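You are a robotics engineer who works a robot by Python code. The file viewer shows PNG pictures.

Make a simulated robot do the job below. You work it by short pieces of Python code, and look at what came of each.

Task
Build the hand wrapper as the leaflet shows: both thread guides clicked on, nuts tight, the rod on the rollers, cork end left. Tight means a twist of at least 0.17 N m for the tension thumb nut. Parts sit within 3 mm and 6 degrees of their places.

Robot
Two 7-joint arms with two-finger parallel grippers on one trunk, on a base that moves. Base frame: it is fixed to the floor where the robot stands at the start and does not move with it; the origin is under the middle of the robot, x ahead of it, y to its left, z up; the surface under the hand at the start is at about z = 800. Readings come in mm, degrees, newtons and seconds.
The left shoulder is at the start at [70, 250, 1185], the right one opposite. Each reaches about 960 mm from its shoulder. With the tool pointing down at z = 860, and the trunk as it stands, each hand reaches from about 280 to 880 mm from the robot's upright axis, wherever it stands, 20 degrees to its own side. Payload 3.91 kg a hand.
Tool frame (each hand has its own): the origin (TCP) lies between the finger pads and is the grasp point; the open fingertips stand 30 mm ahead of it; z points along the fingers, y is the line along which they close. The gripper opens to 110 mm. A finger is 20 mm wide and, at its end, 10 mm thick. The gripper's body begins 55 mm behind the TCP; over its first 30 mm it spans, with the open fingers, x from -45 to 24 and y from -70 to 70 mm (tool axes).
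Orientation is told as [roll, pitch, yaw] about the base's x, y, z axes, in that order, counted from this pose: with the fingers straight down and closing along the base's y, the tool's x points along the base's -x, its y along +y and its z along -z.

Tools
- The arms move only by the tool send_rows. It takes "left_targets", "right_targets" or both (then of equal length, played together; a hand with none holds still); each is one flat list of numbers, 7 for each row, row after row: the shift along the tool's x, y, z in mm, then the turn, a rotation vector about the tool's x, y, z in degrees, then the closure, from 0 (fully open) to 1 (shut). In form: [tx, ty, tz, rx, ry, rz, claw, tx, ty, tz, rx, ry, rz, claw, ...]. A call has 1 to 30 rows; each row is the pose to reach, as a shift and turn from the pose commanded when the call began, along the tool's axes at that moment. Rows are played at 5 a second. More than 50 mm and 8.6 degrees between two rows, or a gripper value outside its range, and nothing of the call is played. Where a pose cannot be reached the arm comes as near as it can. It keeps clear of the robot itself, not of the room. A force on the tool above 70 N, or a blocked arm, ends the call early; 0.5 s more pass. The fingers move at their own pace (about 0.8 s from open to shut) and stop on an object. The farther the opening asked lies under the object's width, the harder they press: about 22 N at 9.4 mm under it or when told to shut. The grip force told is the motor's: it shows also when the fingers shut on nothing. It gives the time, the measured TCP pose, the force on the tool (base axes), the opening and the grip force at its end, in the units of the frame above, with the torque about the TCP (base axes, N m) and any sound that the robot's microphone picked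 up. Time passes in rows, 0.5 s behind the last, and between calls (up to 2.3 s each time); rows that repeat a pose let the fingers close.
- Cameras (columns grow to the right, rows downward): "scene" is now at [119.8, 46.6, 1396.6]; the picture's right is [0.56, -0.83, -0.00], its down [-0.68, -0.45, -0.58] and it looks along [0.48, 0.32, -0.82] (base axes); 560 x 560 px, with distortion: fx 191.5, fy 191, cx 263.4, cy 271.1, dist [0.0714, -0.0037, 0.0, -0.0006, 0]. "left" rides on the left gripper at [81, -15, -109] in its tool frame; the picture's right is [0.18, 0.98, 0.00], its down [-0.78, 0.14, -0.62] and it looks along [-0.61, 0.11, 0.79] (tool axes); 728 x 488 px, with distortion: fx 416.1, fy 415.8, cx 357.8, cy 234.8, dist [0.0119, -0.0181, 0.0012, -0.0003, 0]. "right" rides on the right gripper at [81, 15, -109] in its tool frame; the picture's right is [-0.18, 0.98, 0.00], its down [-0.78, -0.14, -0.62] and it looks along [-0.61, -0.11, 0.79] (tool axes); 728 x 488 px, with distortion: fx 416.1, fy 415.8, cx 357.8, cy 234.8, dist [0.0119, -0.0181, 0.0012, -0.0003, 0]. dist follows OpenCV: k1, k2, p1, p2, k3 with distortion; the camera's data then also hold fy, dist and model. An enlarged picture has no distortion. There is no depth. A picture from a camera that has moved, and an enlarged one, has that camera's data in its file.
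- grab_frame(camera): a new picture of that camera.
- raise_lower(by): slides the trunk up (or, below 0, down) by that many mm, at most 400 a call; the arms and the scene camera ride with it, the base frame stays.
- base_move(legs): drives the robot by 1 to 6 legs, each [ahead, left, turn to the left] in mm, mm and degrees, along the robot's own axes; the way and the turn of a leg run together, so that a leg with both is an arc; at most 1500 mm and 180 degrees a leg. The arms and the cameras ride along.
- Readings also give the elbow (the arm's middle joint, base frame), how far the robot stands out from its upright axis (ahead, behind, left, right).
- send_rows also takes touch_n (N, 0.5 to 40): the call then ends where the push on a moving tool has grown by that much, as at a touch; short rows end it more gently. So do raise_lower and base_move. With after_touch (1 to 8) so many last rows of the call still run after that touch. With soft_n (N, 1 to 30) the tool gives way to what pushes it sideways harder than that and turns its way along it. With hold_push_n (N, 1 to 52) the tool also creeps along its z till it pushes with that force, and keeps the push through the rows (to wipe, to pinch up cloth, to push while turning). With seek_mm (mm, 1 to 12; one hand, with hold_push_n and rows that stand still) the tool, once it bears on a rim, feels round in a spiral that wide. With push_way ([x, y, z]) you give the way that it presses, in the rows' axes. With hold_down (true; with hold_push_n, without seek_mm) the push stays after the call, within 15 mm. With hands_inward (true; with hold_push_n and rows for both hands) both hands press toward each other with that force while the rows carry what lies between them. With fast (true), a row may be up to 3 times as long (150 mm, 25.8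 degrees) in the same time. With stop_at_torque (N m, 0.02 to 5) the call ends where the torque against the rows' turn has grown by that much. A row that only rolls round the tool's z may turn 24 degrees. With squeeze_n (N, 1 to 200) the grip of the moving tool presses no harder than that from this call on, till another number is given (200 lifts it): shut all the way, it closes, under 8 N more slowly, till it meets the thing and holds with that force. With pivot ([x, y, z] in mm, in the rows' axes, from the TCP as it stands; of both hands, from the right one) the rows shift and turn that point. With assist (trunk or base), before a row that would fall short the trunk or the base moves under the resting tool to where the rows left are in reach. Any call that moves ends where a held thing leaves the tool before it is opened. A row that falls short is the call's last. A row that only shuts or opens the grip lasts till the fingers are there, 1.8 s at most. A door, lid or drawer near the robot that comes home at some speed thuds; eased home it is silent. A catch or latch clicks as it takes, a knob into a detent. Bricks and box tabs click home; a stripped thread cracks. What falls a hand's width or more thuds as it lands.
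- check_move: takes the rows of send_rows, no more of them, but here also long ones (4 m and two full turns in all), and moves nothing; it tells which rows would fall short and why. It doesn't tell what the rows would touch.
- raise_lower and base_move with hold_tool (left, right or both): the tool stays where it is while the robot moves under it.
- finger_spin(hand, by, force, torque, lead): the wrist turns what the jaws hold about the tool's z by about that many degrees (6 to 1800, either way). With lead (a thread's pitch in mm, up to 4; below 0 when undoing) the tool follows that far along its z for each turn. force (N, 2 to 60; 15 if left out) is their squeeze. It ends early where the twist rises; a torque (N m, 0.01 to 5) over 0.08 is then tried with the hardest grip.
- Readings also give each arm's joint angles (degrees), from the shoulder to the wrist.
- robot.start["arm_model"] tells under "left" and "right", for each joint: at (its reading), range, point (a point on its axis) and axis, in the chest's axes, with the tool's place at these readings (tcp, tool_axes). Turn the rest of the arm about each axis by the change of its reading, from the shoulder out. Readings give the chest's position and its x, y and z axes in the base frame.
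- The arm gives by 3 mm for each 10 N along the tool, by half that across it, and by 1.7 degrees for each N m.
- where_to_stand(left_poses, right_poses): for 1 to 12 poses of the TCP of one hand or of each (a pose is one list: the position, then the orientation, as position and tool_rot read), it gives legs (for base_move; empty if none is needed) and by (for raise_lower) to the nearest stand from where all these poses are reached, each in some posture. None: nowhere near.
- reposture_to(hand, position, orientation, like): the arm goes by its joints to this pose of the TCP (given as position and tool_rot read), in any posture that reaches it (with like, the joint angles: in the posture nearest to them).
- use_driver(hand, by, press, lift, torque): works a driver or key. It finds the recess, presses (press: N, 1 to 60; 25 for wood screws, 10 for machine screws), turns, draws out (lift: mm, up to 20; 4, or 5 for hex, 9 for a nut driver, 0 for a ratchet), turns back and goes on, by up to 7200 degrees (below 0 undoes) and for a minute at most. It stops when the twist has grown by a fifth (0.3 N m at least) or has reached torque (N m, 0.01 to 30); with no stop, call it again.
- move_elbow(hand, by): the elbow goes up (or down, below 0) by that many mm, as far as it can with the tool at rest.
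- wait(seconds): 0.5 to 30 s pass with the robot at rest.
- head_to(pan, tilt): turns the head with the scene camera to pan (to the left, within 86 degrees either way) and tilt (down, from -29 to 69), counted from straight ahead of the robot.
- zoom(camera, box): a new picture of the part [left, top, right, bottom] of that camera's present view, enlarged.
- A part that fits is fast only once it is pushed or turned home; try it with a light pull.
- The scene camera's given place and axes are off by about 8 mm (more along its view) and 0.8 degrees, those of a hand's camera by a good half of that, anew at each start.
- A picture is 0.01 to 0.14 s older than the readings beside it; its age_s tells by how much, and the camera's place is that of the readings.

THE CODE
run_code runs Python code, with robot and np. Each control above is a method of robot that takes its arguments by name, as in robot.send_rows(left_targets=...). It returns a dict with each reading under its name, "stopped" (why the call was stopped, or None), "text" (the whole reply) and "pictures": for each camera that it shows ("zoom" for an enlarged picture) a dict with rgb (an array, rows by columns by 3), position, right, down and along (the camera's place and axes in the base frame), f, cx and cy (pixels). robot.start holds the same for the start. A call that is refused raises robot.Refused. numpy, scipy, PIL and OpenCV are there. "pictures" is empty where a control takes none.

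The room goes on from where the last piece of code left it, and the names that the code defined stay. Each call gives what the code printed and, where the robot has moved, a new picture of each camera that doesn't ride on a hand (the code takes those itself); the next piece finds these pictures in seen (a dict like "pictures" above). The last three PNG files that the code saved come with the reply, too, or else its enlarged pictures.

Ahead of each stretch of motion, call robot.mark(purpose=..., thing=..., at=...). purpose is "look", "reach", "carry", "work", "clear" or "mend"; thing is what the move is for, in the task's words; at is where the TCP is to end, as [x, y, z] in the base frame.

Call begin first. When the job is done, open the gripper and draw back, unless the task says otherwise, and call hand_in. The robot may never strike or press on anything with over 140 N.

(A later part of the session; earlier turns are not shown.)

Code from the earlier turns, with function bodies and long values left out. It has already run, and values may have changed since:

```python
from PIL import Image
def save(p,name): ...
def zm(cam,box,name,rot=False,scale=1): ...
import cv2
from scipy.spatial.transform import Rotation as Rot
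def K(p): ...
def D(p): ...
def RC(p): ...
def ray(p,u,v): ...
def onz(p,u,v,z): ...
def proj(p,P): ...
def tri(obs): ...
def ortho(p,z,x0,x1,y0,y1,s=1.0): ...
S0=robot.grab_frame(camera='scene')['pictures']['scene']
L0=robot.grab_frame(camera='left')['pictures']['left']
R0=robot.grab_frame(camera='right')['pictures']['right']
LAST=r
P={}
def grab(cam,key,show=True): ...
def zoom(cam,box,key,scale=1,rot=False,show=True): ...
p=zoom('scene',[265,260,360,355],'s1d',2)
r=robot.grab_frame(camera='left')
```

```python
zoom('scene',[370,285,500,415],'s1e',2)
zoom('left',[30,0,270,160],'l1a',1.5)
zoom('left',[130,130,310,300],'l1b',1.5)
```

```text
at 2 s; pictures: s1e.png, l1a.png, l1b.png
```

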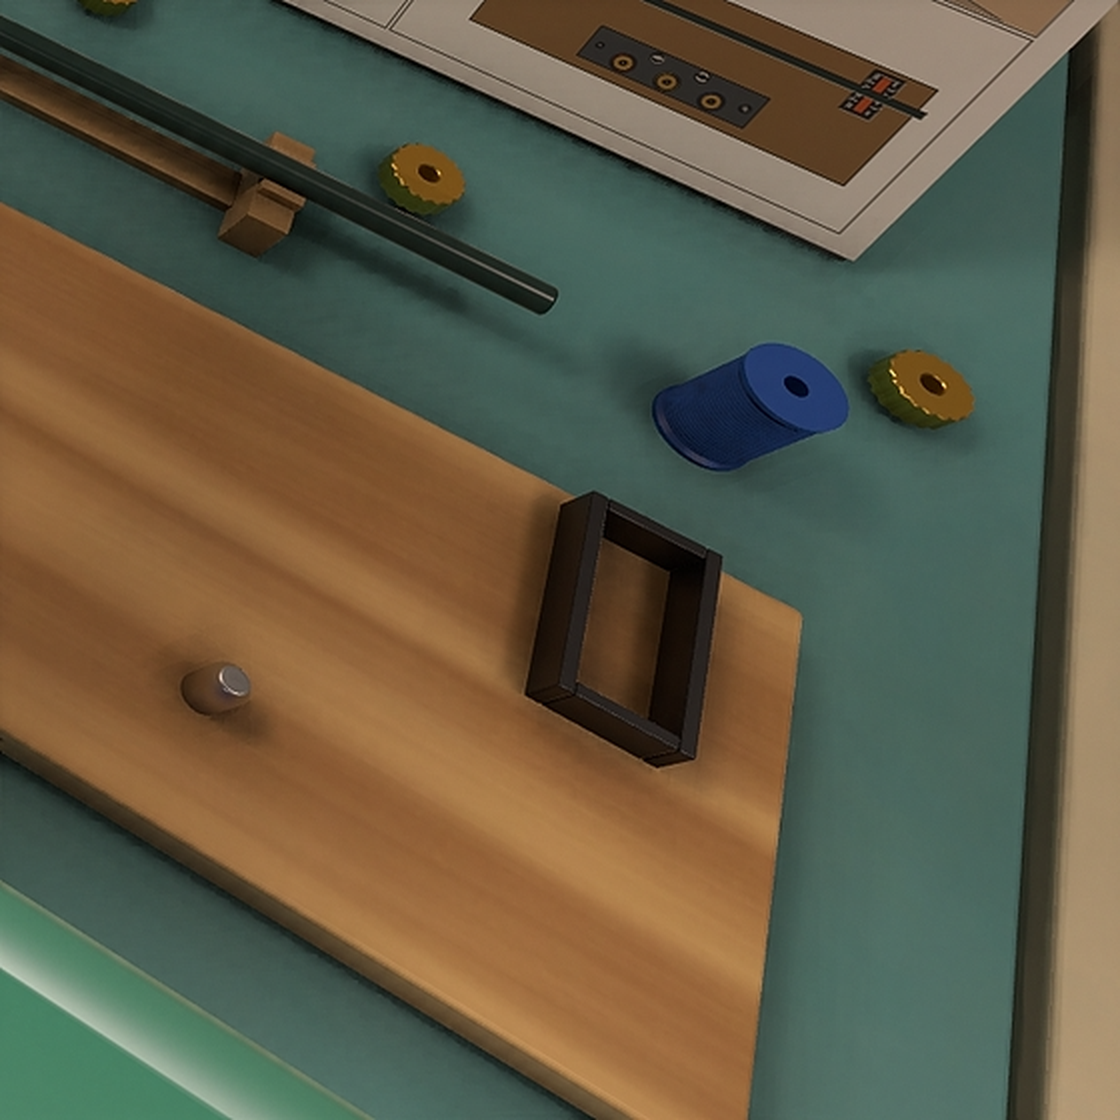

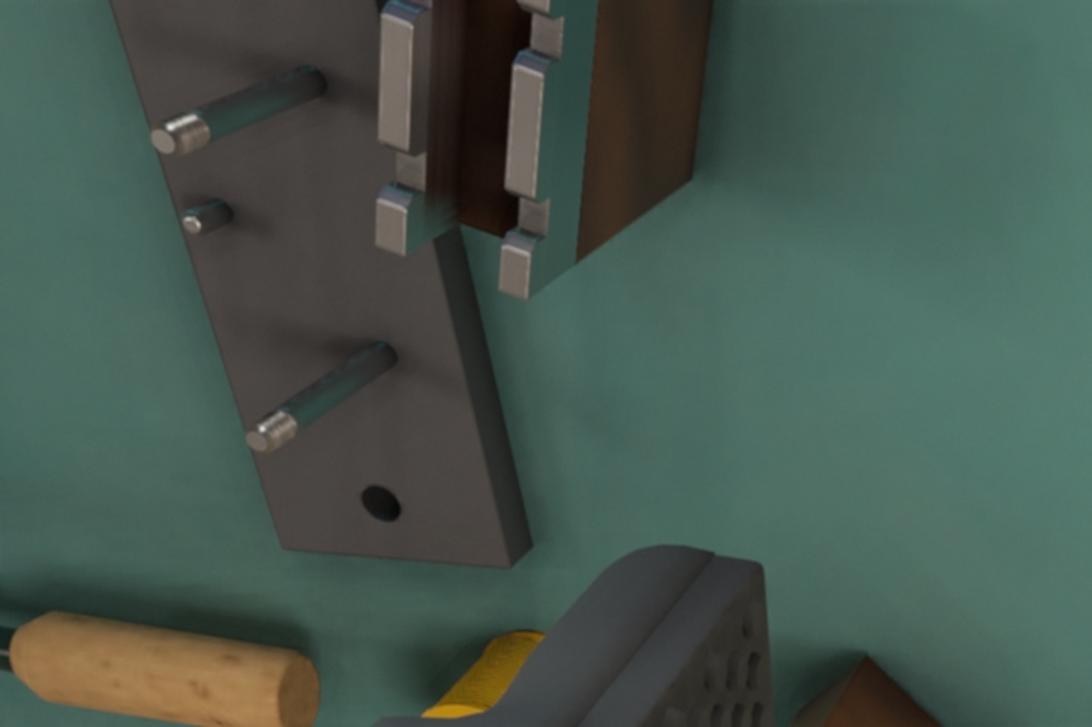

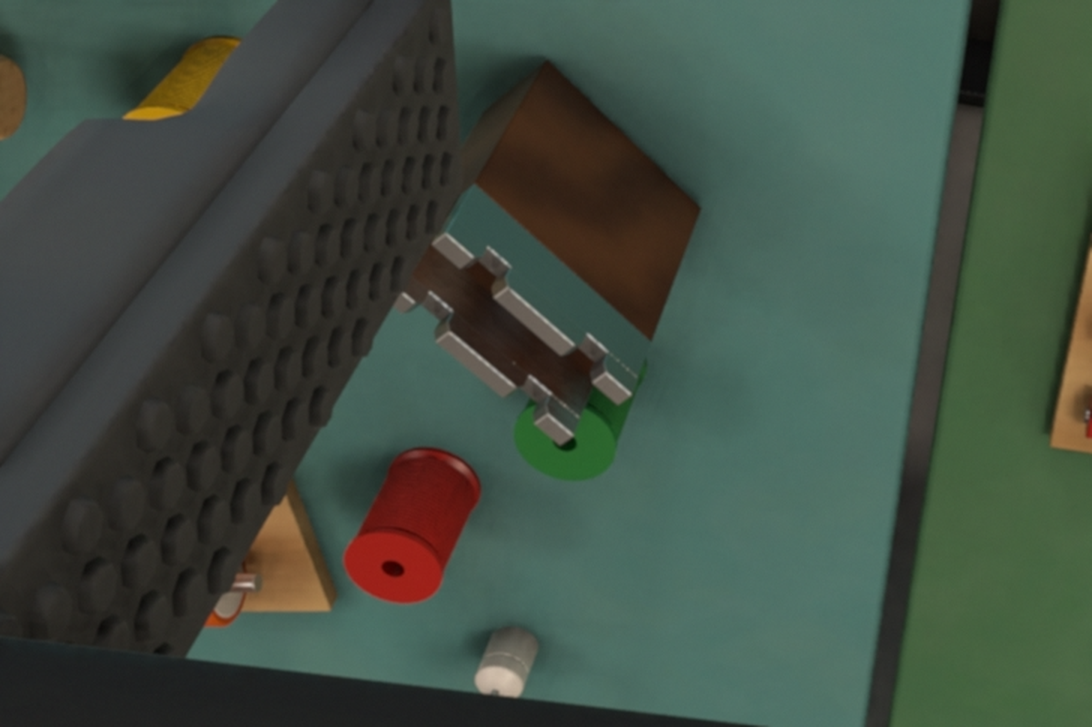

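```python
from scipy.optimize import least_squares
for k,p,c in [('S0',S0,'scene'),('L0',L0,'left'),('R0',R0,'right')]:
    p=dict(p);p['cam']=c;P[k]=p
OBS={}
def add(key,scale,sig=1.0,**pts):
    for n,(u,v) in pts.items():
        OBS[(key,n)]=((u+0.5)/scale-0.5,(v+0.5)/scale-0.5,sig)
CAL={c:np.zeros(7) for c in ['scene','left','right']}
PN={}
PT={}
def pk(p): return (p['cam'],)+tuple(np.round(p['position'],1))+tuple(np.round(p['along'],4))
def corr(p,cal=None,pn=None):
    cal=CAL[p['cam']] if cal is None else cal
    pn=PN.get(pk(p),np.zeros(6)) if pn is None else pn
    R=RC(p); 
    Rn=Rot.from_rotvec(np.radians(cal[:3]+pn[:3])).as_matrix().T@R
    pos=np.array(p['position'])+R.T@(cal[3:6]+pn[3:])
    q=dict(p); q['position']=pos; q['right'],q['down'],q['along']=Rn
    q['f']=p['f']*(1+cal[6]); q['fy']=p.get('fy',p['f'])*(1+cal[6])
    return q
def C(key): return corr(P[key])
def nrm(p,u,v):
    return cv2.undistortPointsIter(np.array([[[u,v]]],float),K(p),D(p),None,None,(3,100,1e-9))[0,0]
CONS=[]  # functions of point dict -> residual list
def BA(verbose=True,use=None):
    obs=[(k,n,o) for (k,n),o in OBS.items() if use is None or use(k,n)]
    cnt={}
    for k,n,o in obs: cnt.setdefault(n,set()).add(pk(P[k]))
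    names=[n for n in cnt if len(cnt[n])>=2]
    obs=[o for o in obs if o[1] in names]
    poses=sorted({pk(P[k]) for k,n,o in obs}); cams=['scene','left','right']
    X0=[tri([(C(k),o[0],o[1]) for k,m,o in obs if m==n])[0] for n in names]
    ci=np.array([cams.index(P[k]['cam']) for k,n,o in obs]); pi=np.array([poses.index(pk(P[k])) for k,n,o in obs]); ni=np.array([names.index(n) for k,n,o in obs])
    Rr=np.array([RC(P[k]) for k,n,o in obs]); Tt=np.array([P[k]['position'] for k,n,o in obs])
    xn=np.array([nrm(P[k],o[0],o[1]) for k,n,o in obs]); w=np.array([P[k]['f']/o[2] for k,n,o in obs])
    pr=np.array([[.6,.6,.6,6,6,10,.001],[.35,.35,.35,3,3,5,.001],[.35,.35,.35,3,3,5,.001]])
    ps=np.array([PSIG[q[0]] for q in poses])
    def un(x): return x[:21].reshape(3,7),x[21:21+6*len(poses)].reshape(-1,6),x[21+6*len(poses):].reshape(-1,3)
    def rp(x):
        cal,pn,X=un(x)
        c=np.einsum('nij,nj->ni',Rr,X[ni]-Tt)-cal[ci,3:6]-pn[pi,3:]
        c=Rot.from_rotvec(np.radians(cal[ci,:3]+pn[pi,:3])).inv().apply(c)
        return (c[:,:2]/c[:,2:]*(1+cal[ci,6:7])-xn)*w[:,None]
    def f(x):
        cal,pn,X=un(x); d=dict(zip(names,X)); ex=[]
        for g in CONS:
            try: ex+=list(np.ravel(g(d,cal)))
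            except KeyError: pass
        return np.concatenate([rp(x).ravel(),(cal/pr).ravel(),(pn/ps).ravel(),ex])
    x0=np.concatenate([np.ravel([CAL[c] for c in cams]),np.ravel([PN.get(q,np.zeros(6)) for q in poses]),np.ravel(X0)])
    s=least_squares(f,x0,loss='soft_l1',f_scale=2.0,x_scale='jac')
    cal,pn,X=un(s.x)
    cov=np.linalg.pinv(s.jac.T@s.jac); sd=np.sqrt(np.diag(cov)); scal,spn,sX=un(sd)
    for c,v in zip(cams,cal): CAL[c]=v.copy()
    for q,v in zip(poses,pn): PN[q]=v.copy()
    for n,v in zip(names,X): PT[n]=v.copy()
    global SD; SD=dict(zip(names,sX))
    e=rp(s.x)
    if verbose:
        np.set_printoptions(precision=2,suppress=True,linewidth=160)
        for c,v,sv in zip(cams,cal,scal): print(c,v[:6],round(v[6],4),'+-',sv[:6])
        print('rms',np.sqrt((e**2).mean()).round(2),'pose noise rms',np.sqrt((pn**2).mean(0)))
        for (k,n,o),ee in zip(obs,e):
            if np.hypot(*ee)>2.5: print('  out',k,n,ee)
    return names
PSIG={'scene':[.08,.08,.08,.5,.5,.5],'left':[.08,.08,.08,.3,.3,.3],'right':[.08,.08,.08,.3,.3,.3]}
TH=np.radians(22.7); RT=np.array([[np.cos(TH),np.sin(TH),0],[-np.sin(TH),np.cos(TH),0],[0,0,1]]); O=np.array([-8,38.1,0])
def T(p): return RT@(np.array(p,float)-O)
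def B(p): return RT.T@np.array(p,float)+O
add('s1a',2,0.7,hS=(642,576),stB=(468,643),stC=(558,525),pinBC=(591,699),plFR=(727,581),plFL=(597,525),yel=(659,408),red=(755,160),grn=(562,194),w1=(931,291))
add('l1a',1.5,1,stB=(163,140),stC=(259,440),pinBC=(190,222),hS=(380,503),plFR=(283,548),plFL=(510,567))
add('l1b',1.5,1,red=(393,568),grn=(565,442))
add('L0',1,0.7,yel=(374,18),grn=(489,80),red=(440,146),w1=(359,147),w2=(319,163),w3=(280,178),n1=(13,154))
add('R1',1,0.7,w2=(641,158),w3=(595,172),n1=(301,150),n2=(197,148),n3=(82,177),blu=(87,142),bFR=(45,81))
add('R0',1,0.7,blu=(347,152),n3=(333,193),n2=(442,125),n1=(553,84),bFR=(298,108))
add('s1c',2,0.7,w1=(418,385),w2=(556,424),w3=(699,464),yel=(116,516),red=(222,239))
add('s1e',2,0.7,blu=(796,386),n3=(932,384),n2=(428,173),bFR=(802,613))
names=BA()
for n in names: print(n,T(PT[n]),SD[n])
```

```text
scene [ -0.64  -0.94   0.68  -7.55  -0.95 -28.1 ] -0.0001 +- [0.32 0.37 0.28 4.81 4.13 5.95]
left [ -0.55   0.47  -0.21   1.18  -3.68 -11.8 ] -0.0 +- [0.34 0.38 0.24 2.91 3.   6.95]
right [-0.04 -0.84  0.54 -2.63  1.73 21.97] 0.0002 +- [0.3  0.48 0.24 2.85 2.72 7.3 ]
rms 1.67 pose noise rms [0.05 0.45 0.08 0.17 0.07 0.11]
  out L0 n1 [0.53 5.38]
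  out R1 w3 [-4.79  1.31]
  out R1 n2 [10.32  1.27]
  out R0 n2 [ 4.79 -1.79]
  out R0 bFR [-3.34  0.27]
  out s1e n2 [3.   3.76]
hS [511.52 335.85 834.4 ] [4.85 4.26 8.5 ]
stB [419.44 338.48 890.69] [4.25 3.87 7.9 ]
stC [474.71 343.25 890.37] [4.57 4.02 7.96]
pinBC [449.35 314.11 846.39] [4.45 3.95 8.35]
plFR [528.06 310.16 832.31] [4.98 4.2  8.61]
plFL [522.89 363.35 833.97] [4.92 4.43 8.49]
yel [561.89 361.16 861.08] [4.98 4.23 7.98]
red [695.46 405.06 861.46] [6.11 5.24 8.58]
grn [636.02 456.91 862.8 ] [5.61 5.25 8.39]
w1 [690.94 320.26 837.89] [6.06 4.73 8.6 ]
w2 [701.62 271.2  835.66] [6.18 4.47 8.62]
w3 [709.47 221.56 836.7 ] [6.32 4.22 8.64]
n1 [631.49 -93.17 808.54] [6.55 3.23 9.53]
n2 [ 612.74 -205.68  801.04] [ 7.23  3.63 10.67]
n3 [ 611.36 -358.01  815.38] [ 7.87  4.41 10.33]
blu [ 564.41 -304.    841.39] [6.85 3.85 9.63]
bFR [ 502.82 -328.77  814.81] [6.42 4.03 9.9 ]
at 2 s; pictures: none, as the robot has not moved
```

```python
del OBS[('R1','w3')]
add('R1',1,0.7,w1=(641,158),w2=(595,172))
for c in CAL: CAL[c]*=0
PN.clear()
names=BA()
for n in names: print(n,T(PT[n]),SD[n])
def crops(items,name,half=14,z=8,cols=6):
    tiles=[]
    for k,n,(u,v) in items:
        im=np.asarray(P[k]['rgb']).astype(np.uint8)
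        M=np.array([[z,0,half*z-z*u],[0,z,half*z-z*v]],float)
        t=cv2.warpAffine(im,M,(2*half*z,2*half*z),flags=cv2.INTER_CUBIC)
        c=half*z
        for a,b in [((c-10,c),(c-3,c)),((c+3,c),(c+10,c)),((c,c-10),(c,c-3)),((c,c+3),(c,c+10))]: cv2.line(t,a,b,(255,0,255),1)
        cv2.putText(t,k+' '+n,(2,12),0,0.45,(255,255,255),1); tiles.append(t)
    while len(tiles)%cols: tiles.append(np.zeros_like(tiles[0]))
    Image.fromarray(np.vstack([np.hstack(tiles[i:i+cols]) for i in range(0,len(tiles),cols)])).save(name)
crops([(k,n,o[:2]) for (k,n),o in OBS.items()],'c.png',half=12,z=7,cols=8)
```

```text
scene [-0.22 -0.46  0.43 -3.04  6.34 -5.27] 0.0 +- [0.28 0.3  0.22 3.7  3.83 3.45]
left [-0.14  0.08  0.16 -0.74  0.81  4.92] 0.0001 +- [0.26 0.28 0.19 2.69 2.48 3.87]
right [-0.07 -0.02 -0.18  1.94  0.25 -3.9 ] -0.0001 +- [0.28 0.26 0.19 2.46 2.48 3.82]
rms 0.37 pose noise rms [0.01 0.03 0.01 0.04 0.02 0.02]
hS [522.9  330.75 820.31] [3.27 3.22 5.04]
stB [430.94 333.37 875.67] [2.78 2.92 4.69]
stC [486.42 338.24 875.7 ] [3.01 3.04 4.68]
pinBC [460.42 309.02 832.28] [2.97 2.99 4.98]
plFR [539.02 305.08 818.83] [3.37 3.18 5.1 ]
plFL [534.69 358.27 819.41] [3.32 3.35 5.03]
yel [572.77 355.98 847.25] [3.38 3.3  4.76]
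red [706.66 399.8  847.98] [4.14 3.98 5.01]
grn [648.55 452.03 848.01] [3.8  3.98 4.9 ]
w1 [699.36 314.36 827.44] [4.15 3.65 5.08]
w2 [709.79 265.63 825.77] [4.25 3.47 5.1 ]
w3 [718.22 216.01 826.09] [4.39 3.31 5.12]
n1 [625.56 -74.3  817.17] [4.34 2.49 5.42]
n2 [ 602.25 -193.38  817.29] [4.68 2.54 5.72]
n3 [ 613.47 -350.46  814.72] [5.61 3.17 6.33]
blu [ 561.67 -293.27  846.46] [4.68 2.77 5.69]
bFR [ 498.16 -313.82  826.32] [4.34 2.85 5.85]
at 2 s; pictures: c.png
```

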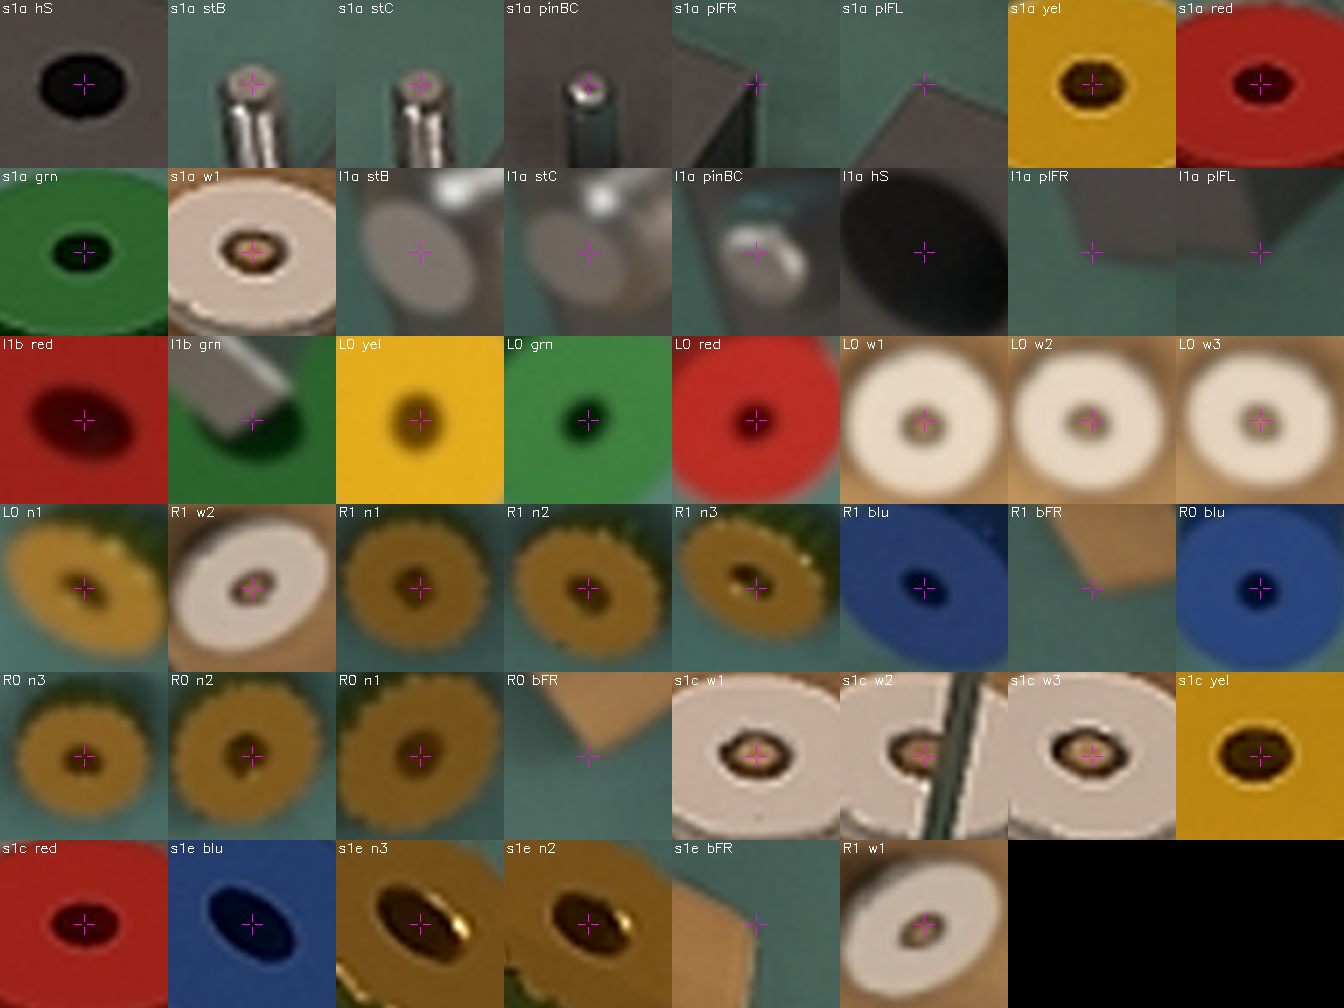

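```python
R0M=np.diag([-1.,1,-1])
def Rtool(rpy): return Rot.from_euler('xyz',rpy,degrees=True).as_matrix()@R0M
MOUNT={}
for h,key in [('left','L1'),('right','R1')]:
    p=P[key]; R=Rtool(LAST[h+'_tool_rot']); t=np.array(LAST[h+'_position'])
    print(h,R.T@(p['position']-t)); print(np.round(RC(p)@R,4))
for h,key in [('left','L0'),('right','R0')]:
    p=P[key]; R=Rtool(robot.start[h+'_tool_rot']); t=np.array(robot.start[h+'_position'])
    print(h,R.T@(p['position']-t)); print(np.round(RC(p)@R,4).tolist())
def draw(key,pts,name=None,scale=1,lines=(),p=None):
    q=C(key) if p is None else p
    im=np.asarray(q['rgb']).astype(np.uint8).copy()
    if scale!=1: im=cv2.resize(im,None,fx=scale,fy=scale,interpolation=cv2.INTER_CUBIC)
    s=lambda uv:tuple(np.round(((np.array(uv)+.5)*scale-.5)*16).astype(int).tolist())
    if len(pts):
        for uv in proj(q,pts):
            if np.abs(uv).max()<1e4: cv2.circle(im,s(uv),3*16,(255,0,255),1,cv2.LINE_AA,4)
    for L in lines:
        uv=proj(q,L)
        for a,b in zip(uv[:-1],uv[1:]):
            if max(np.abs(a).max(),np.abs(b).max())<1e4: cv2.line(im,s(a),s(b),(255,0,255),1,cv2.LINE_AA,4)
    Image.fromarray(im).save((name or key)+'.png'); return im
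zoom('left',[100,100,260,260],'lf1',show=False);zoom('left',[460,150,620,310],'lf2',show=False)
R=Rtool(LAST['left_tool_rot']); t=np.array(LAST['left_position'])
fl=[[t+R@np.array(q) for q in [(-10,s*55,-20),(-10,s*55,30),(10,s*55,30),(10,s*55,-20)]] for s in(-1,1)]
a=draw('lf1',[],lines=fl,p=P['lf1'],scale=1.5);b=draw('lf2',[],lines=fl,p=P['lf2'],scale=1.5)
print(a.shape)
```

```text
left [  80.24  -16.47 -109.02]
[[ 0.18  0.98  0.  ]
 [-0.77  0.14 -0.62]
 [-0.61  0.11  0.79]]
right [  80.5    14.2  -108.98]
[[-0.18  0.98  0.  ]
 [-0.78 -0.14 -0.61]
 [-0.6  -0.11  0.79]]
left [  78.76  -15.73 -108.74]
[[0.179, 0.9838, -0.0007], [-0.7757, 0.1407, -0.6152], [-0.6052, 0.1106, 0.7884]]
right [  81.17   13.81 -107.14]
[[-0.179, 0.9839, -0.0024], [-0.7738, -0.1423, -0.6173], [-0.6076, -0.1086, 0.7868]]
(728, 1092, 3)
at 2 s; pictures: lf1.png, lf2.png
```

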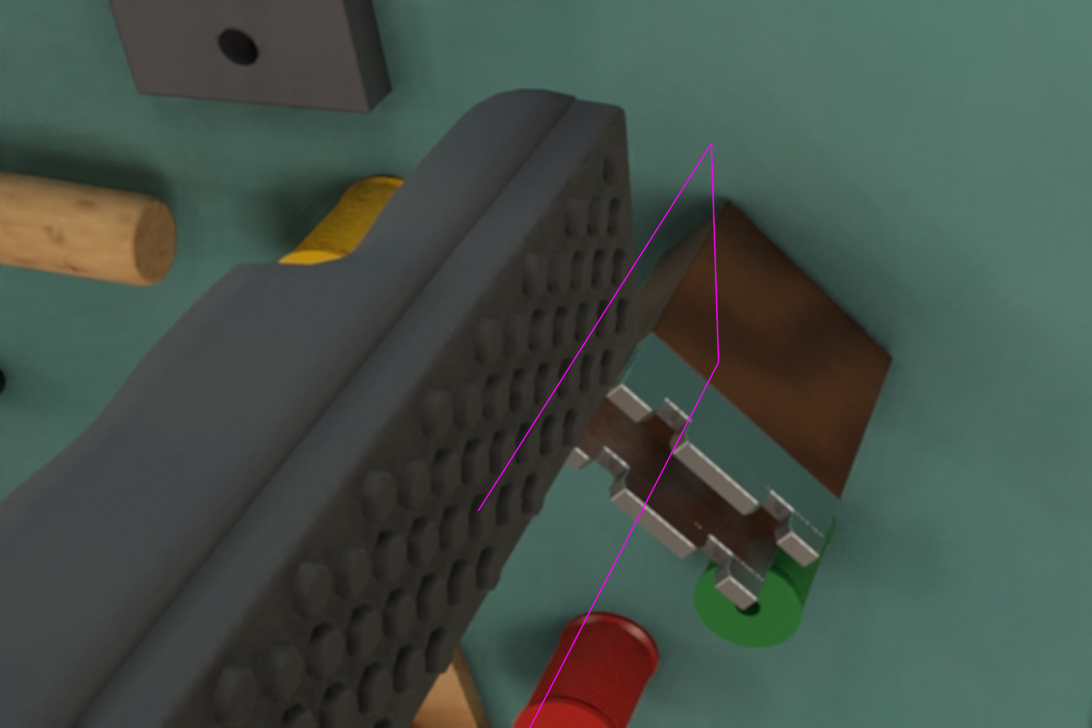

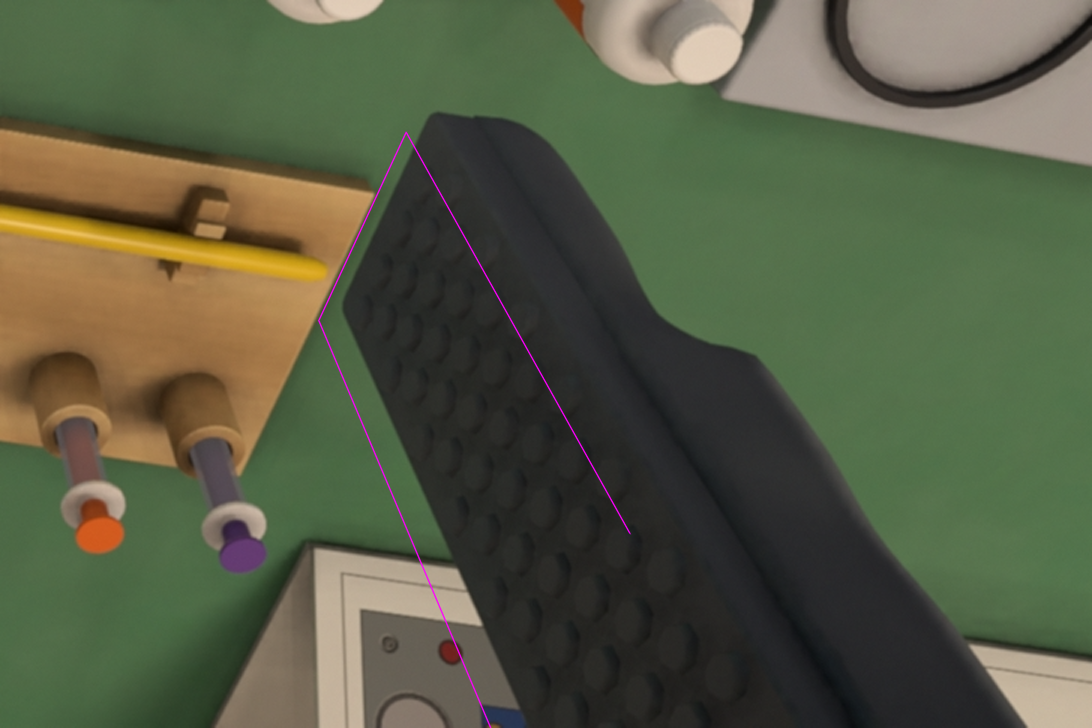

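```python
zoom('right',[110,150,270,310],'rf1',show=False);zoom('right',[450,105,610,265],'rf2',show=False)
R=Rtool(LAST['right_tool_rot']); t=np.array(LAST['right_position'])
fl=[[t+R@np.array(q) for q in [(-10,s*55,-20),(-10,s*55,30),(10,s*55,30),(10,s*55,-20)]] for s in(-1,1)]
def bright(key,g=0.6):
    q=dict(P[key]); q['rgb']=(255*(np.asarray(q['rgb'])/255.)**g).astype(np.uint8); return q
a=draw('rf1',[],lines=fl,p=bright('rf1'),scale=1.5);b=draw('rf2',[],lines=fl,p=bright('rf2'),scale=1.5)
zoom('scene',[340,150,480,250],'s1f',show=False); a=draw('s1f',[],lines=fl,p=corr(bright('s1f')),scale=2)
for k in ['L0','L1','R0','R1','S0','S1']: print(k,P[k]['position'],np.round(P[k]['along'],4).tolist())
```

```text
L0 [ 308.8  560.  1253.3] [0.604, 0.1082, -0.7896]
L1 [  61.6  671.2 1254.4] [0.5171, 0.3326, -0.7887]
R0 [ 419.9   31.3 1260.6] [0.6049, -0.1099, -0.7887]
R1 [ 368.6  228.2 1261.2] [0.5992, 0.1314, -0.7898]
S0 [ 119.8   46.6 1396.6] [0.481, 0.3224, -0.8153]
S1 [  85.6  126.7 1396.6] [0.3193, 0.4835, -0.8151]
at 2 s; pictures: rf1.png, rf2.png, s1f.png
```

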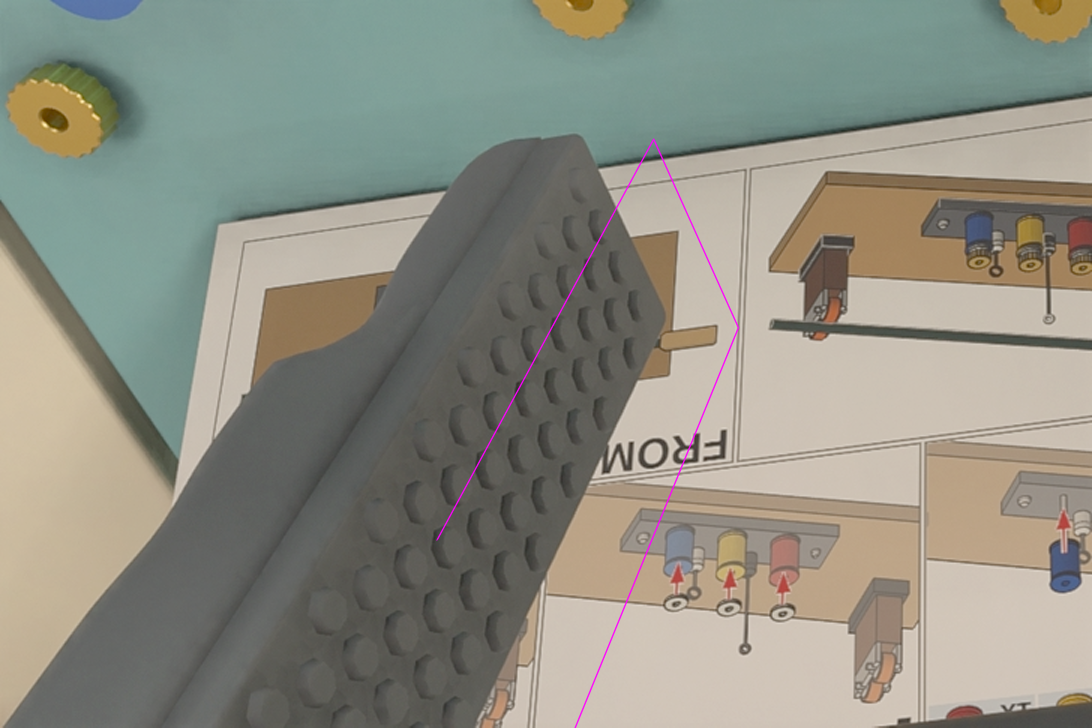

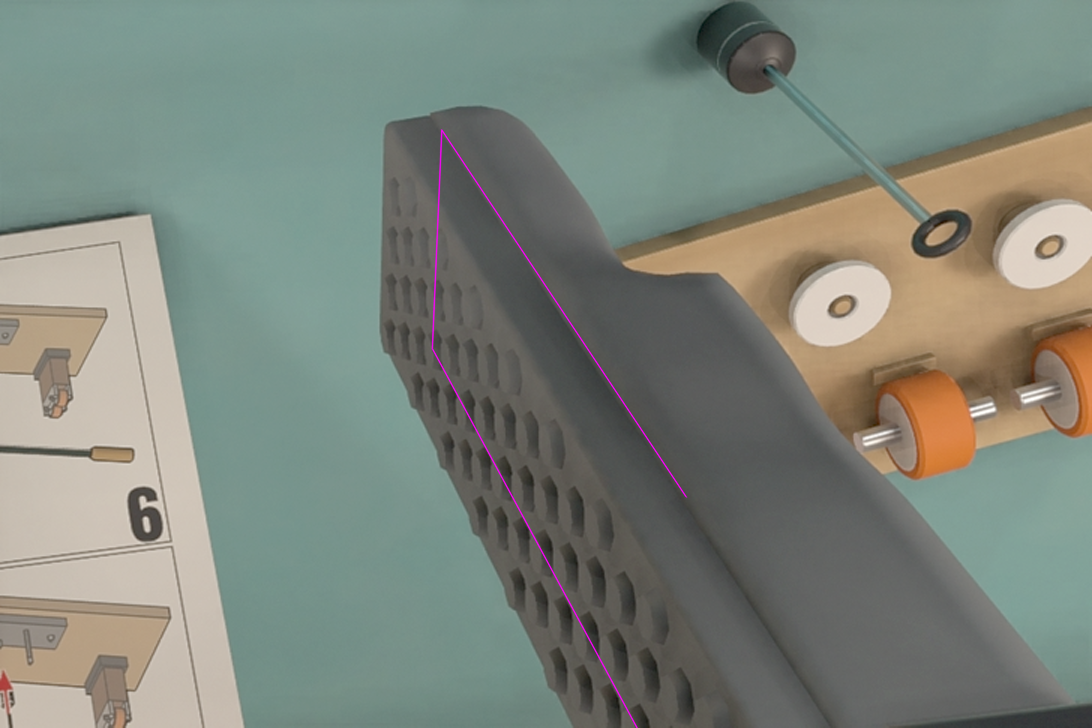

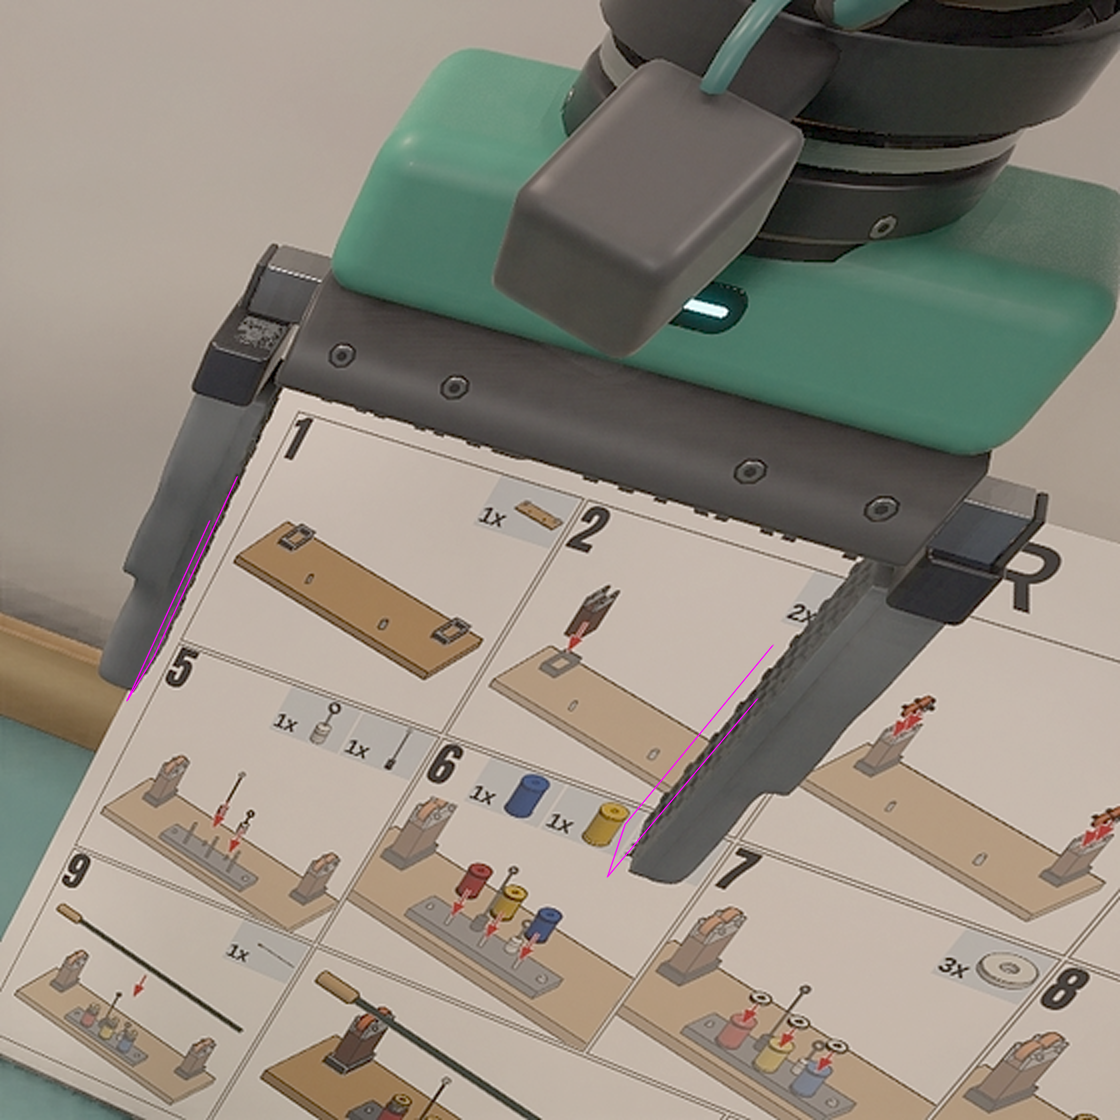

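```python
def mount(h):
    s=1 if h=='left' else -1
    a=np.radians(10.31)*s; b=np.radians(37.96)
    right=np.array([np.sin(a),np.cos(a),0]); rad=np.array([np.cos(a),-np.sin(a),0])
    along=-np.sin(b)*rad+np.array([0,0,np.cos(b)]); down=np.cross(along,right)
    return np.array([right,down,along]), np.array([80.7,-14.7*s,-108.8])
print(np.round(mount('left')[0],4).tolist())
def camtool(p,h=None):
    h=h or p['cam']; M,t=mount(h); R=RC(p).T@M   # tool axes as columns
    return np.array(p['position'])-R@t, R
def pseudo(key):
    p=dict(P[key]); M,t=mount(p['cam']); p['position']=t; p['right'],p['down'],p['along']=M; P['t_'+key]=p; return 't_'+key
for k in ['lf1','lf2','rf1','rf2','L1','R1']: pseudo(k)
t,R=camtool(P['R1']); p=dict(P['s1f']); p['position']=R.T@(p['position']-t); p['right'],p['down'],p['along']=RC(P['s1f'])@R; P['t_s1f']=p
add('t_lf1',1.5,5,Tmn=(624,106),Tmf=(637,322)); add('t_lf2',1.5,5,Tpn=(433,110),Tpf=(342,305))
add('t_rf1',1.5,5,Tmn=(580,132),Tmf=(667,320)); add('t_rf2',1.5,5,Tpn=(386,122),Tpf=(379,340))
add('t_L1',1,0.7,Ts1=(57,322),Ts2=(212,338),Ts3=(545,373),Ts4=(666,385))
add('t_R1',1,0.7,Ts1=(57,368),Ts2=(162,356),Ts3=(450,324),Ts4=(583,310))
add('t_s1f',2,1,Ts4=(342,354),Ts3=(454,386),Ts2=(750,470),Ts1=(881,508))
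add('t_s1f',2,2,Tpn=(134,690),Tmn=(628,871))
m=np.array([1,-1,1])
def c_tool(d,cal):
    return np.concatenate([(d['Tmn']*m-d['Tpn'])/.1,(d['Tmf']*m-d['Tpf'])/.1,(d['Ts1']*m-d['Ts4'])/.1,(d['Ts2']*m-d['Ts3'])/.1,(d['Ts1']-d['Ts2'])[[0,2]]/.2,
      [(d['Tpn'][0]+d['Tpf'][0])/.3,(d['Tpn'][0]-10)/1,(d['Tpn'][1]-d['Tpf'][1])/.1,(d['Tpn'][2]-d['Tpf'][2])/.1,(d['Tpn'][1]-55.3)/.7,(d['Tpn'][2]-30)/.6]])
CONS[:]=[c_tool]
def same(names,ax=2,s=.3):
    return lambda d,cal:[(d[n][ax]-np.mean([d[q][ax] for q in names if q in d]))/s for n in names if n in d]
CONS+= [same(['yel','red','grn','blu']),same(['w1','w2','w3']),same(['n1','n2','n3']),same(['hS','hL','plFR','plFL','plNR','plNL']),same(['stA','stB','stC'])]
names=BA()
for n in names: print(n,PT[n] if n[0]=='T' else T(PT[n]),SD[n])
```

```text
[[0.179, 0.9839, 0.0], [-0.7757, 0.1411, -0.6151], [-0.6052, 0.1101, 0.7884]]
scene [-0.2  -0.29  0.38 -3.77  7.59 -0.02] 0.0001 +- [0.19 0.2  0.14 1.92 1.93 1.68]
left [-0.18  0.06  0.27 -0.02  0.73 10.08] 0.0002 +- [0.18 0.13 0.09 0.39 0.7  1.16]
right [ 0.07 -0.33 -0.26  5.85  1.05  0.99] -0.0001 +- [0.2  0.14 0.1  0.46 0.73 1.18]
rms 0.41 pose noise rms [0.02 0.03 0.02 0.04 0.03 0.02]
hS [526.77 331.11 813.89] [1.3  1.07 1.84]
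stB [434.15 334.   870.07] [1.05 0.92 1.66]
stC [489.83 338.81 870.09] [1.15 0.95 1.66]
pinBC [463.76 309.56 826.53] [1.19 0.99 1.83]
plFR [542.39 305.68 813.64] [1.34 1.07 1.84]
plFL [538.33 358.86 813.72] [1.32 1.1  1.83]
yel [576.08 356.23 842.24] [1.25 1.04 1.76]
red [710.93 400.3  842.32] [1.61 1.3  1.79]
grn [652.75 452.73 842.28] [1.44 1.29 1.77]
w1 [703.54 314.74 821.72] [1.59 1.26 1.97]
w2 [712.76 265.51 821.61] [1.65 1.2  1.97]
w3 [721.47 215.95 821.64] [1.73 1.12 1.98]
n1 [628.68 -74.54 812.2 ] [1.73 1.08 2.01]
n2 [ 605.68 -194.07  812.23] [1.86 1.1  2.02]
n3 [ 615.2  -350.24  812.19] [2.19 1.55 2.02]
blu [ 564.46 -293.79  842.3 ] [1.75 1.31 1.77]
bFR [ 500.53 -314.03  822.65] [1.82 1.44 2.15]
Tmn [  9.65 -55.67  29.92] [0.3  0.38 0.6 ]
Tmf [ -9.61 -55.68  29.92] [0.31 0.39 0.61]
Tpn [ 9.65 55.67 29.91] [0.29 0.37 0.59]
Tpf [-9.62 55.68 29.91] [0.3  0.38 0.6 ]
Ts1 [ 23.24 -45.89 -63.88] [0.7  0.3  1.02]
Ts2 [ 23.21 -25.25 -63.83] [0.71 0.19 1.03]
Ts3 [ 23.19  25.22 -63.8 ] [0.71 0.19 1.03]
Ts4 [ 23.27  45.91 -63.87] [0.7  0.3  1.02]
at 2 s; pictures: none, as the robot has not moved
```

```python
def px(key,s,u,v): return C(key),(u+.5)/s-.5,(v+.5)/s-.5
def oz(key,s,u,v,z): return T(onz(*px(key,s,u,v),z))
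def tr(*o):
    X,res=tri([px(*q) for q in o]); return T(X),res
def vert(key,s,u,v,base):
    # height on the vertical through base (table frame)
    p,uu,vv=px(key,s,u,v); d=ray(p,uu,vv); o=np.array(p['position']); b=B(base)
    t=((b-o)[:2]@d[:2])/(d[:2]@d[:2]); X=o+t*d; return round(X[2],1), round(np.linalg.norm((X-b)[:2]),1)
ZT=802
for n,uv in dict(U1nr=(251,796),U1fr=(381,701),U1nl=(205,752),U2nl=(442,434),U2nr=(508,425)).items(): print(n,oz('s1a',2,*uv,ZT))
print('U1 wood top',vert('s1a',2,217,671,oz('s1a',2,251,796,ZT)),vert('s1a',2,359,575,oz('s1a',2,381,701,ZT)),'top',vert('s1a',2,205,623,oz('s1a',2,251,796,ZT)),vert('s1a',2,350,523,oz('s1a',2,381,701,ZT)))
print('U1 fl',oz('l1a',1.5,693,179,ZT),'U2',oz('l1b',1.5,547,60,ZT),oz('l1b',1.5,700,208,ZT))
print('U1 prong FR',tr(('s1a',2,333,525),('l1a',1.5,392,224)),'FL',tr(('s1a',2,291,491),('l1a',1.5,515,270)))
print('U1 mid R',tr(('s1a',2,274,571),('l1a',1.5,397,80)),'L',tr(('s1a',2,233,537),('l1a',1.5,527,130)))
for n,uv in dict(hL=(352,970),plNL=(258,972),plNR=(406,1040)).items(): print(n,oz('s1a',2,*uv,813.8))
print('stA',oz('s1a',2,369,770,870.1),'pinAB',oz('s1a',2,503,822,826.5))
ZB=822.6
for n,uv in dict(bFL=(386,164),bNL=(89,596),sNLb=(365,388),sNRb=(478,449),dowb=(667,762)).items(): print(n,oz('s1d',2,*uv,ZB))
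print(vert('s1d',2,371,362,oz('s1d',2,365,388,ZB)),vert('s1d',2,486,425,oz('s1d',2,478,449,ZB)),vert('s1d',2,683,736,oz('s1d',2,667,762,ZB)))
for n,uv in dict(sNL=(371,362),sNR=(486,425),sFL=(484,194),sFR=(593,250)).items(): print(n,oz('s1d',2,*uv,ZB+14))
for n,uv in dict(sNL=(558,686),sNR=(695,758),sFL=(594,491),sFR=(722,555)).items(): print(n,oz('s1e',2,*uv,ZB+14))
print(oz('s1e',2,525,692,ZB),oz('s1e',2,204,694,ZB),vert('s1e',2,233,680,oz('s1e',2,204,694,ZB)))
```

```text
U1nr [382.63 393.28 802.  ]
U1fr [438.55 381.45 802.  ]
U1nl [388.22 418.25 802.  ]
U2nl [553.12 440.93 802.  ]
U2nr [570.73 422.64 802.  ]
U1 wood top (np.float64(869.2), np.float64(0.3)) (np.float64(868.1), np.float64(0.4)) top (np.float64(892.3), np.float64(0.7)) (np.float64(892.6), np.float64(0.5))
U1 fl [444.08 406.09 802.  ] U2 [553.81 440.36 802.  ] [593.32 482.2  802.  ]
U1 prong FR (array([434.46, 384.31, 893.67]), array([0.22, 0.22])) FL (array([438.78, 404.58, 893.46]), array([0.11, 0.11]))
U1 mid R (array([410.63, 388.66, 892.2 ]), array([0.16, 0.16])) L (array([415.13, 408.98, 891.26]), array([0.1, 0.1]))
hL [343.24 317.28 813.8 ]
plNL [326.58 341.33 813.8 ]
plNR [332.83 288.17 813.8 ]
stA [378.35 329.63 870.1 ] pinAB [407.76 304.93 826.5 ]
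bFL [502.04 164.53 822.6 ]
bNL [334.12 165.14 822.6 ]
sNLb [430.5  133.44 822.6 ]
sNRb [430.7   98.11 822.6 ]
dowb [376.86  17.81 822.6 ]
(np.float64(837.4), np.float64(0.2)) (np.float64(836.6), np.float64(0.2)) (np.float64(840.6), np.float64(0.3))
sNL [430.89 133.76 836.6 ]
sNR [430.68  98.28 836.6 ]
sFL [498.72 132.71 836.6 ]
sFR [498.43  97.94 836.6 ]
sNL [ 428.73 -247.51  836.6 ]
sNR [ 429.41 -283.15  836.6 ]
sFL [ 496.62 -248.05  836.6 ]
sFR [ 496.88 -283.34  836.6 ]
[ 429.4  -246.91  822.6 ] [ 375.68 -166.82  822.6 ] (np.float64(840.3), np.float64(0.6))
at 2 s; pictures: none, as the robot has not moved
```

```python
from scipy.spatial.transform import Slerp
HEAD=22.7
def Ry(yaw,tilt=None):
    R=Rot.from_euler('z',HEAD+yaw,degrees=True).as_matrix()@R0M
    if tilt is not None: R=Rot.from_rotvec(np.radians(RT.T@np.array(tilt,float))).as_matrix()@R
    return R
def rpy(R): return Rot.from_matrix(R@R0M).as_euler('xyz',degrees=True)
def trpy(R): return Rot.from_matrix(RT@R@R0M).as_euler('xyz',degrees=True)
CMD={h:list(camtool(P[k]))+[0.0] for h,k in [('left','L1'),('right','R1')]}
def W(pos,yaw=0,w=None,tilt=None,R=None):
    return (B(pos),Ry(yaw,tilt) if R is None else R,None if w is None else float(np.clip(1-w/110,0,1)))
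def dense(h,wps,rad=40):
    p0,R0_,c0=CMD[h]; pts=[np.array(p0)]+[np.array(w[0]) for w in wps]; Rs=[R0_]+[w[1] for w in wps]; cs=[c0]
    for w in wps: cs.append(cs[-1] if w[2] is None else w[2])
    r0=Rot.from_matrix(R0_); 
    rv=[np.zeros(3)]
    for R in Rs[1:]:
        v=np.degrees((r0.inv()*Rot.from_matrix(R)).as_rotvec()); n=np.linalg.norm(v)
        if n>1e-6:
            v2=v*(n-360)/n
            if np.linalg.norm(v2-rv[-1])<np.linalg.norm(v-rv[-1]): v=v2
        rv.append(v)
    Q=np.array([np.r_[p,v,c] for p,v,c in zip(pts,rv,cs)])
    wt=np.array([1,1,1,5.6,5.6,5.6,0]); ln=lambda d:max(np.linalg.norm(d[:3]),5.6*np.linalg.norm(d[3:6]),1e-6)
    out=[Q[0]]
    for i in range(1,len(Q)-1):
        a,b=Q[i-1]-Q[i],Q[i+1]-Q[i]; r=rad[i-1] if hasattr(rad,'__len__') else rad
        ra=min(r,ln(a)*(0.5 if i>1 else 0.9)); rb=min(r,ln(b)*(0.5 if i<len(Q)-2 else 0.9))
        A,Bq=Q[i]+a*ra/ln(a),Q[i]+b*rb/ln(b)
        for t in np.linspace(0,1,12): out.append((1-t)**2*A+2*t*(1-t)*Q[i]+t*t*Bq)
    out.append(Q[-1]); out=np.array(out)
    s=np.r_[0,np.cumsum([ln(d) for d in np.diff(out,axis=0)])]
    return out,s
def profile(L,v,acc,n=None):
    k=1
    while True:
        st=np.array([min(v,acc*(i+1),acc*(k-i)) for i in range(k)],float)
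        if st.sum()>=L and (n is None or k>=n): break
        k+=1
    return np.cumsum(st)/st.sum()*L
def mkrows(h,wps,v=42,acc=14,rad=40,n=None):
    out,s=dense(h,wps,rad); ss=profile(s[-1],v,acc,n)
    Q=np.array([np.interp(ss,s,out[:,j]) for j in range(7)]).T
    p0,R0_,c0=CMD[h]; Q[:,:3]=(Q[:,:3]-p0)@R0_
    return Q
LOG=[]
def show(r,hs):
    for h in hs:
        p=T(r[h+'_position']); R=Rtool(r[h+'_tool_rot'])
        print(h,'pos',np.round(p,1),'rot',np.round(trpy(R),1),'cmd',np.round(T(CMD[h][0]),1),'F',np.round(RT@np.array(r[h+'_ft_force']),1),'M',np.round(RT@np.array(r[h+'_wrist_torque']),2),'w',r[h+'_grip_width'],r[h+'_grip_force'],'J',np.round(r[h+'_joint angles']).astype(int),'elb',np.round(T(r[h+'_elbow'])).astype(int))
    std={'stopped','text','pictures','clock','trunk travel left (down, up)','robot x, y, heading','stands out','chest position','chest axes','head pan, tilt'}
    ex={k:v for k,v in r.items() if k not in std and not k.startswith(('left_','right_'))}
    print('t',r['clock'],'stopped:',r['stopped'],'chest z',r['chest position'][2],ex)
def apply(h,row):
    p0,R0_,c0=CMD[h]; CMD[h]=[p0+R0_@row[:3],R0_@Rot.from_rotvec(np.radians(row[3:6])).as_matrix(),float(row[6])]
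def meas(h):
    p=robot.grab_frame(camera=h)['pictures'][h]; return camtool(p,h)
def send(rows,quiet=False,**kw):
    global LAST
    r=robot.send_rows(**{h+'_targets':[float(x) for x in np.ravel(q)] for h,q in rows.items()},**kw); LAST=r
    for h,q in rows.items(): apply(h,np.array(q,float)[-1])
    if not quiet: show(r,list(rows))
    for h in rows:
        t,R=meas(h); LOG.append((h,CMD[h][0].copy(),CMD[h][1].copy(),t,R,np.array(r[h+'_position']),Rtool(r[h+'_tool_rot']),r['stopped']))
        if not quiet: print('  camTCP',np.round(T(t),1),np.round(trpy(R),2))
    return r
def plan(v=42,acc=14,rad=40,hold=0,**hw):
    n=max(len(mkrows(h,w,v,acc,rad)) for h,w in hw.items())
    rows={h:mkrows(h,w,v,acc,rad,n) for h,w in hw.items()}
    if hold: rows={h:np.vstack([q]+[q[-1:]]*hold) for h,q in rows.items()}
    return rows
def check(rows):
    r=robot.check_move(**{h+'_targets':[float(x) for x in np.ravel(q)] for h,q in rows.items()}); return r['text']
def rel(h,wps):
    p0,R0_,c0=CMD[h]
    return np.array([np.r_[(w[0]-p0)@R0_,np.degrees(Rot.from_matrix(R0_.T@w[1]).as_rotvec()),c0 if w[2] is None else w[2]] for w in wps])
rows=plan(left=[W([413,400,965],-12,56)],right=[W([470,-500,1040],30)])
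print(len(rows['left']),check(rows))
for nm,w in dict(U2=W([582,452,880],46),guide=W([770,440,840],40),rol=W([745,320,850],10),plate=W([434,325,835],-85),plate2=W([434,325,835],95),sockL=W([465,116,900],0)).items():
    print(nm,check({'left':rel('left',[W([450,400,1000],0),w])}))
print(robot.where_to_stand(left_poses=[list(map(float,np.r_[B(p),rpy(Ry(y))])) for p,y in [([463,-265,900],0),([463,-265,1000],0),([770,440,840],40),([376,-75,856],0)]])['text'])
```

```text
15 right hand would fall short: row 13, 14, 15 (row 13: joint 7 at its end (1 is at the shoulder); short by 9.0 mm and 1.0 degrees; another posture of the arm reaches the last pose; with assist the robot looks for a place from which the rows are in reach)
U2 every row is in reach
guide left hand would fall short: row 2 (row 2: joint 1, 2 at its end (1 is at the shoulder); short by 101.0 mm and 11.0 degrees; another posture of the arm reaches the last pose; with assist the robot looks for a place from which the rows are in reach)
rol left hand would fall short: row 2 (row 2: joint 1, 2 at its end (1 is at the shoulder); short by 95.0 mm and 2.0 degrees; another posture of the arm reaches the last pose; with assist the robot looks for a place from which the rows are in reach)
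plate every row is in reach
plate2 every row is in reach
sockL left hand would fall short: row 2 (row 2: joint 1, 2 at its end (1 is at the shoulder); short by 41.0 mm and 0.0 degrees; another posture of the arm reaches the last pose; with assist the robot looks for a place from which the rows are in reach)
legs: [[150.0, 0.0, 0.0]]
by: 100.0
at 2 s; pictures: scene
```

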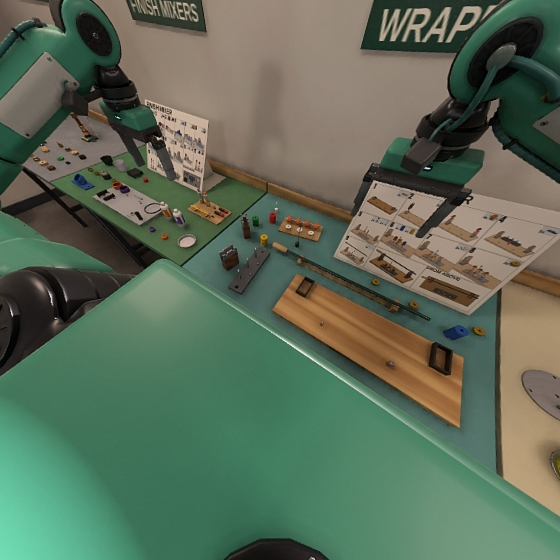

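```python
AM=robot.start['arm_model']
def fk(h,q,full=False):
    m=AM[h]; R=np.eye(3); t=np.zeros(3); pts=[]; axs=[]
    for a,p,q0,qi in zip(m['axis'],m['point'],m['at'],q):
        a=np.array(a)/np.linalg.norm(a); p=np.array(p)
        pts.append(R@p+t); axs.append(R@a)
        Rj=cv2.Rodrigues(a*np.radians(qi-q0))[0]
        t=R@(p-Rj@p)+t; R=R@Rj
    tcp=R@np.array(m['tcp'])+t; Rt=R@np.array(m['tool_axes']).T
    return (tcp,Rt,np.array(pts),np.array(axs)) if full else (tcp,Rt)
def chest(r=None):
    r=r or LAST; return np.array(r['chest position']),np.array(r['chest axes']).T
def ik(h,pos,R,q0,dz=0,elb=None,off=(0,0,0),wq=0.003):
    cp,cR=chest(); cp=cp+[0,0,dz]+RT.T@np.array(off,float); p=cR.T@(pos-cp); Rc=cR.T@R
    lo,hi=np.array(AM[h]['range']).T
    def f(q):
        t,Rt,pts,_=fk(h,q,True); e=[t-p,np.degrees(cv2.Rodrigues(Rt@Rc.T)[0].ravel())*5,(q-q0)*wq]
        if elb is not None: e.append([(pts[3][2]-elb)*0.05])
        return np.concatenate(e)
    s=least_squares(f,np.clip(q0,lo+.1,hi-.1),bounds=(lo,hi)); t,Rt,pts,_=fk(h,s.x,True)
    return s.x,np.linalg.norm(s.fun[:6]),T(cR@pts[3]+cp)
poses=dict(U1h=([413,400,965],-12),U1=([413,400,880],-12),U2=([582,452,880],46),sockL=([465,116,900],0),sockR=([463,-265,900],0),sockRh=([463,-265,980],0),guide=([770,440,840],0),rol=([745,320,850],10),plate=([434,325,835],-85),plate2=([434,325,835],95),plateD=([376,-75,856],0),plateD180=([376,-75,856],180))
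for q0 in [[70,40,60,80,80,-80,0],[70,40,-60,80,80,-80,0],[70,40,-60,80,-80,80,0],[70,40,60,80,-80,80,0]]:
    q,e,el=ik('left',B([413,400,965]),Ry(-12),np.array(q0,float),elb=-60); print(q0,np.round(q),round(e,1),el)
```

```text
[70, 40, 60, 80, 80, -80, 0] [ 34.  79. -35. 128.  83. -95.  32.] 0.0 [ 133.2   640.91 1123.14]
[70, 40, -60, 80, 80, -80, 0] [ 35.  79. -35. 128.  83. -95.  32.] 0.0 [ 133.2   640.94 1123.4 ]
[70, 40, -60, 80, -80, 80, 0] [  35.   79.  -35.  128.  -97.   95. -148.] 0.0 [ 133.25  640.94 1123.42]
[70, 40, 60, 80, -80, 80, 0] [  -2.   41.   19.  127. -128.  115.  172.] 105.8 [ 79.55 518.88 888.03]
at 2 s; pictures: none, as the robot has not moved
```

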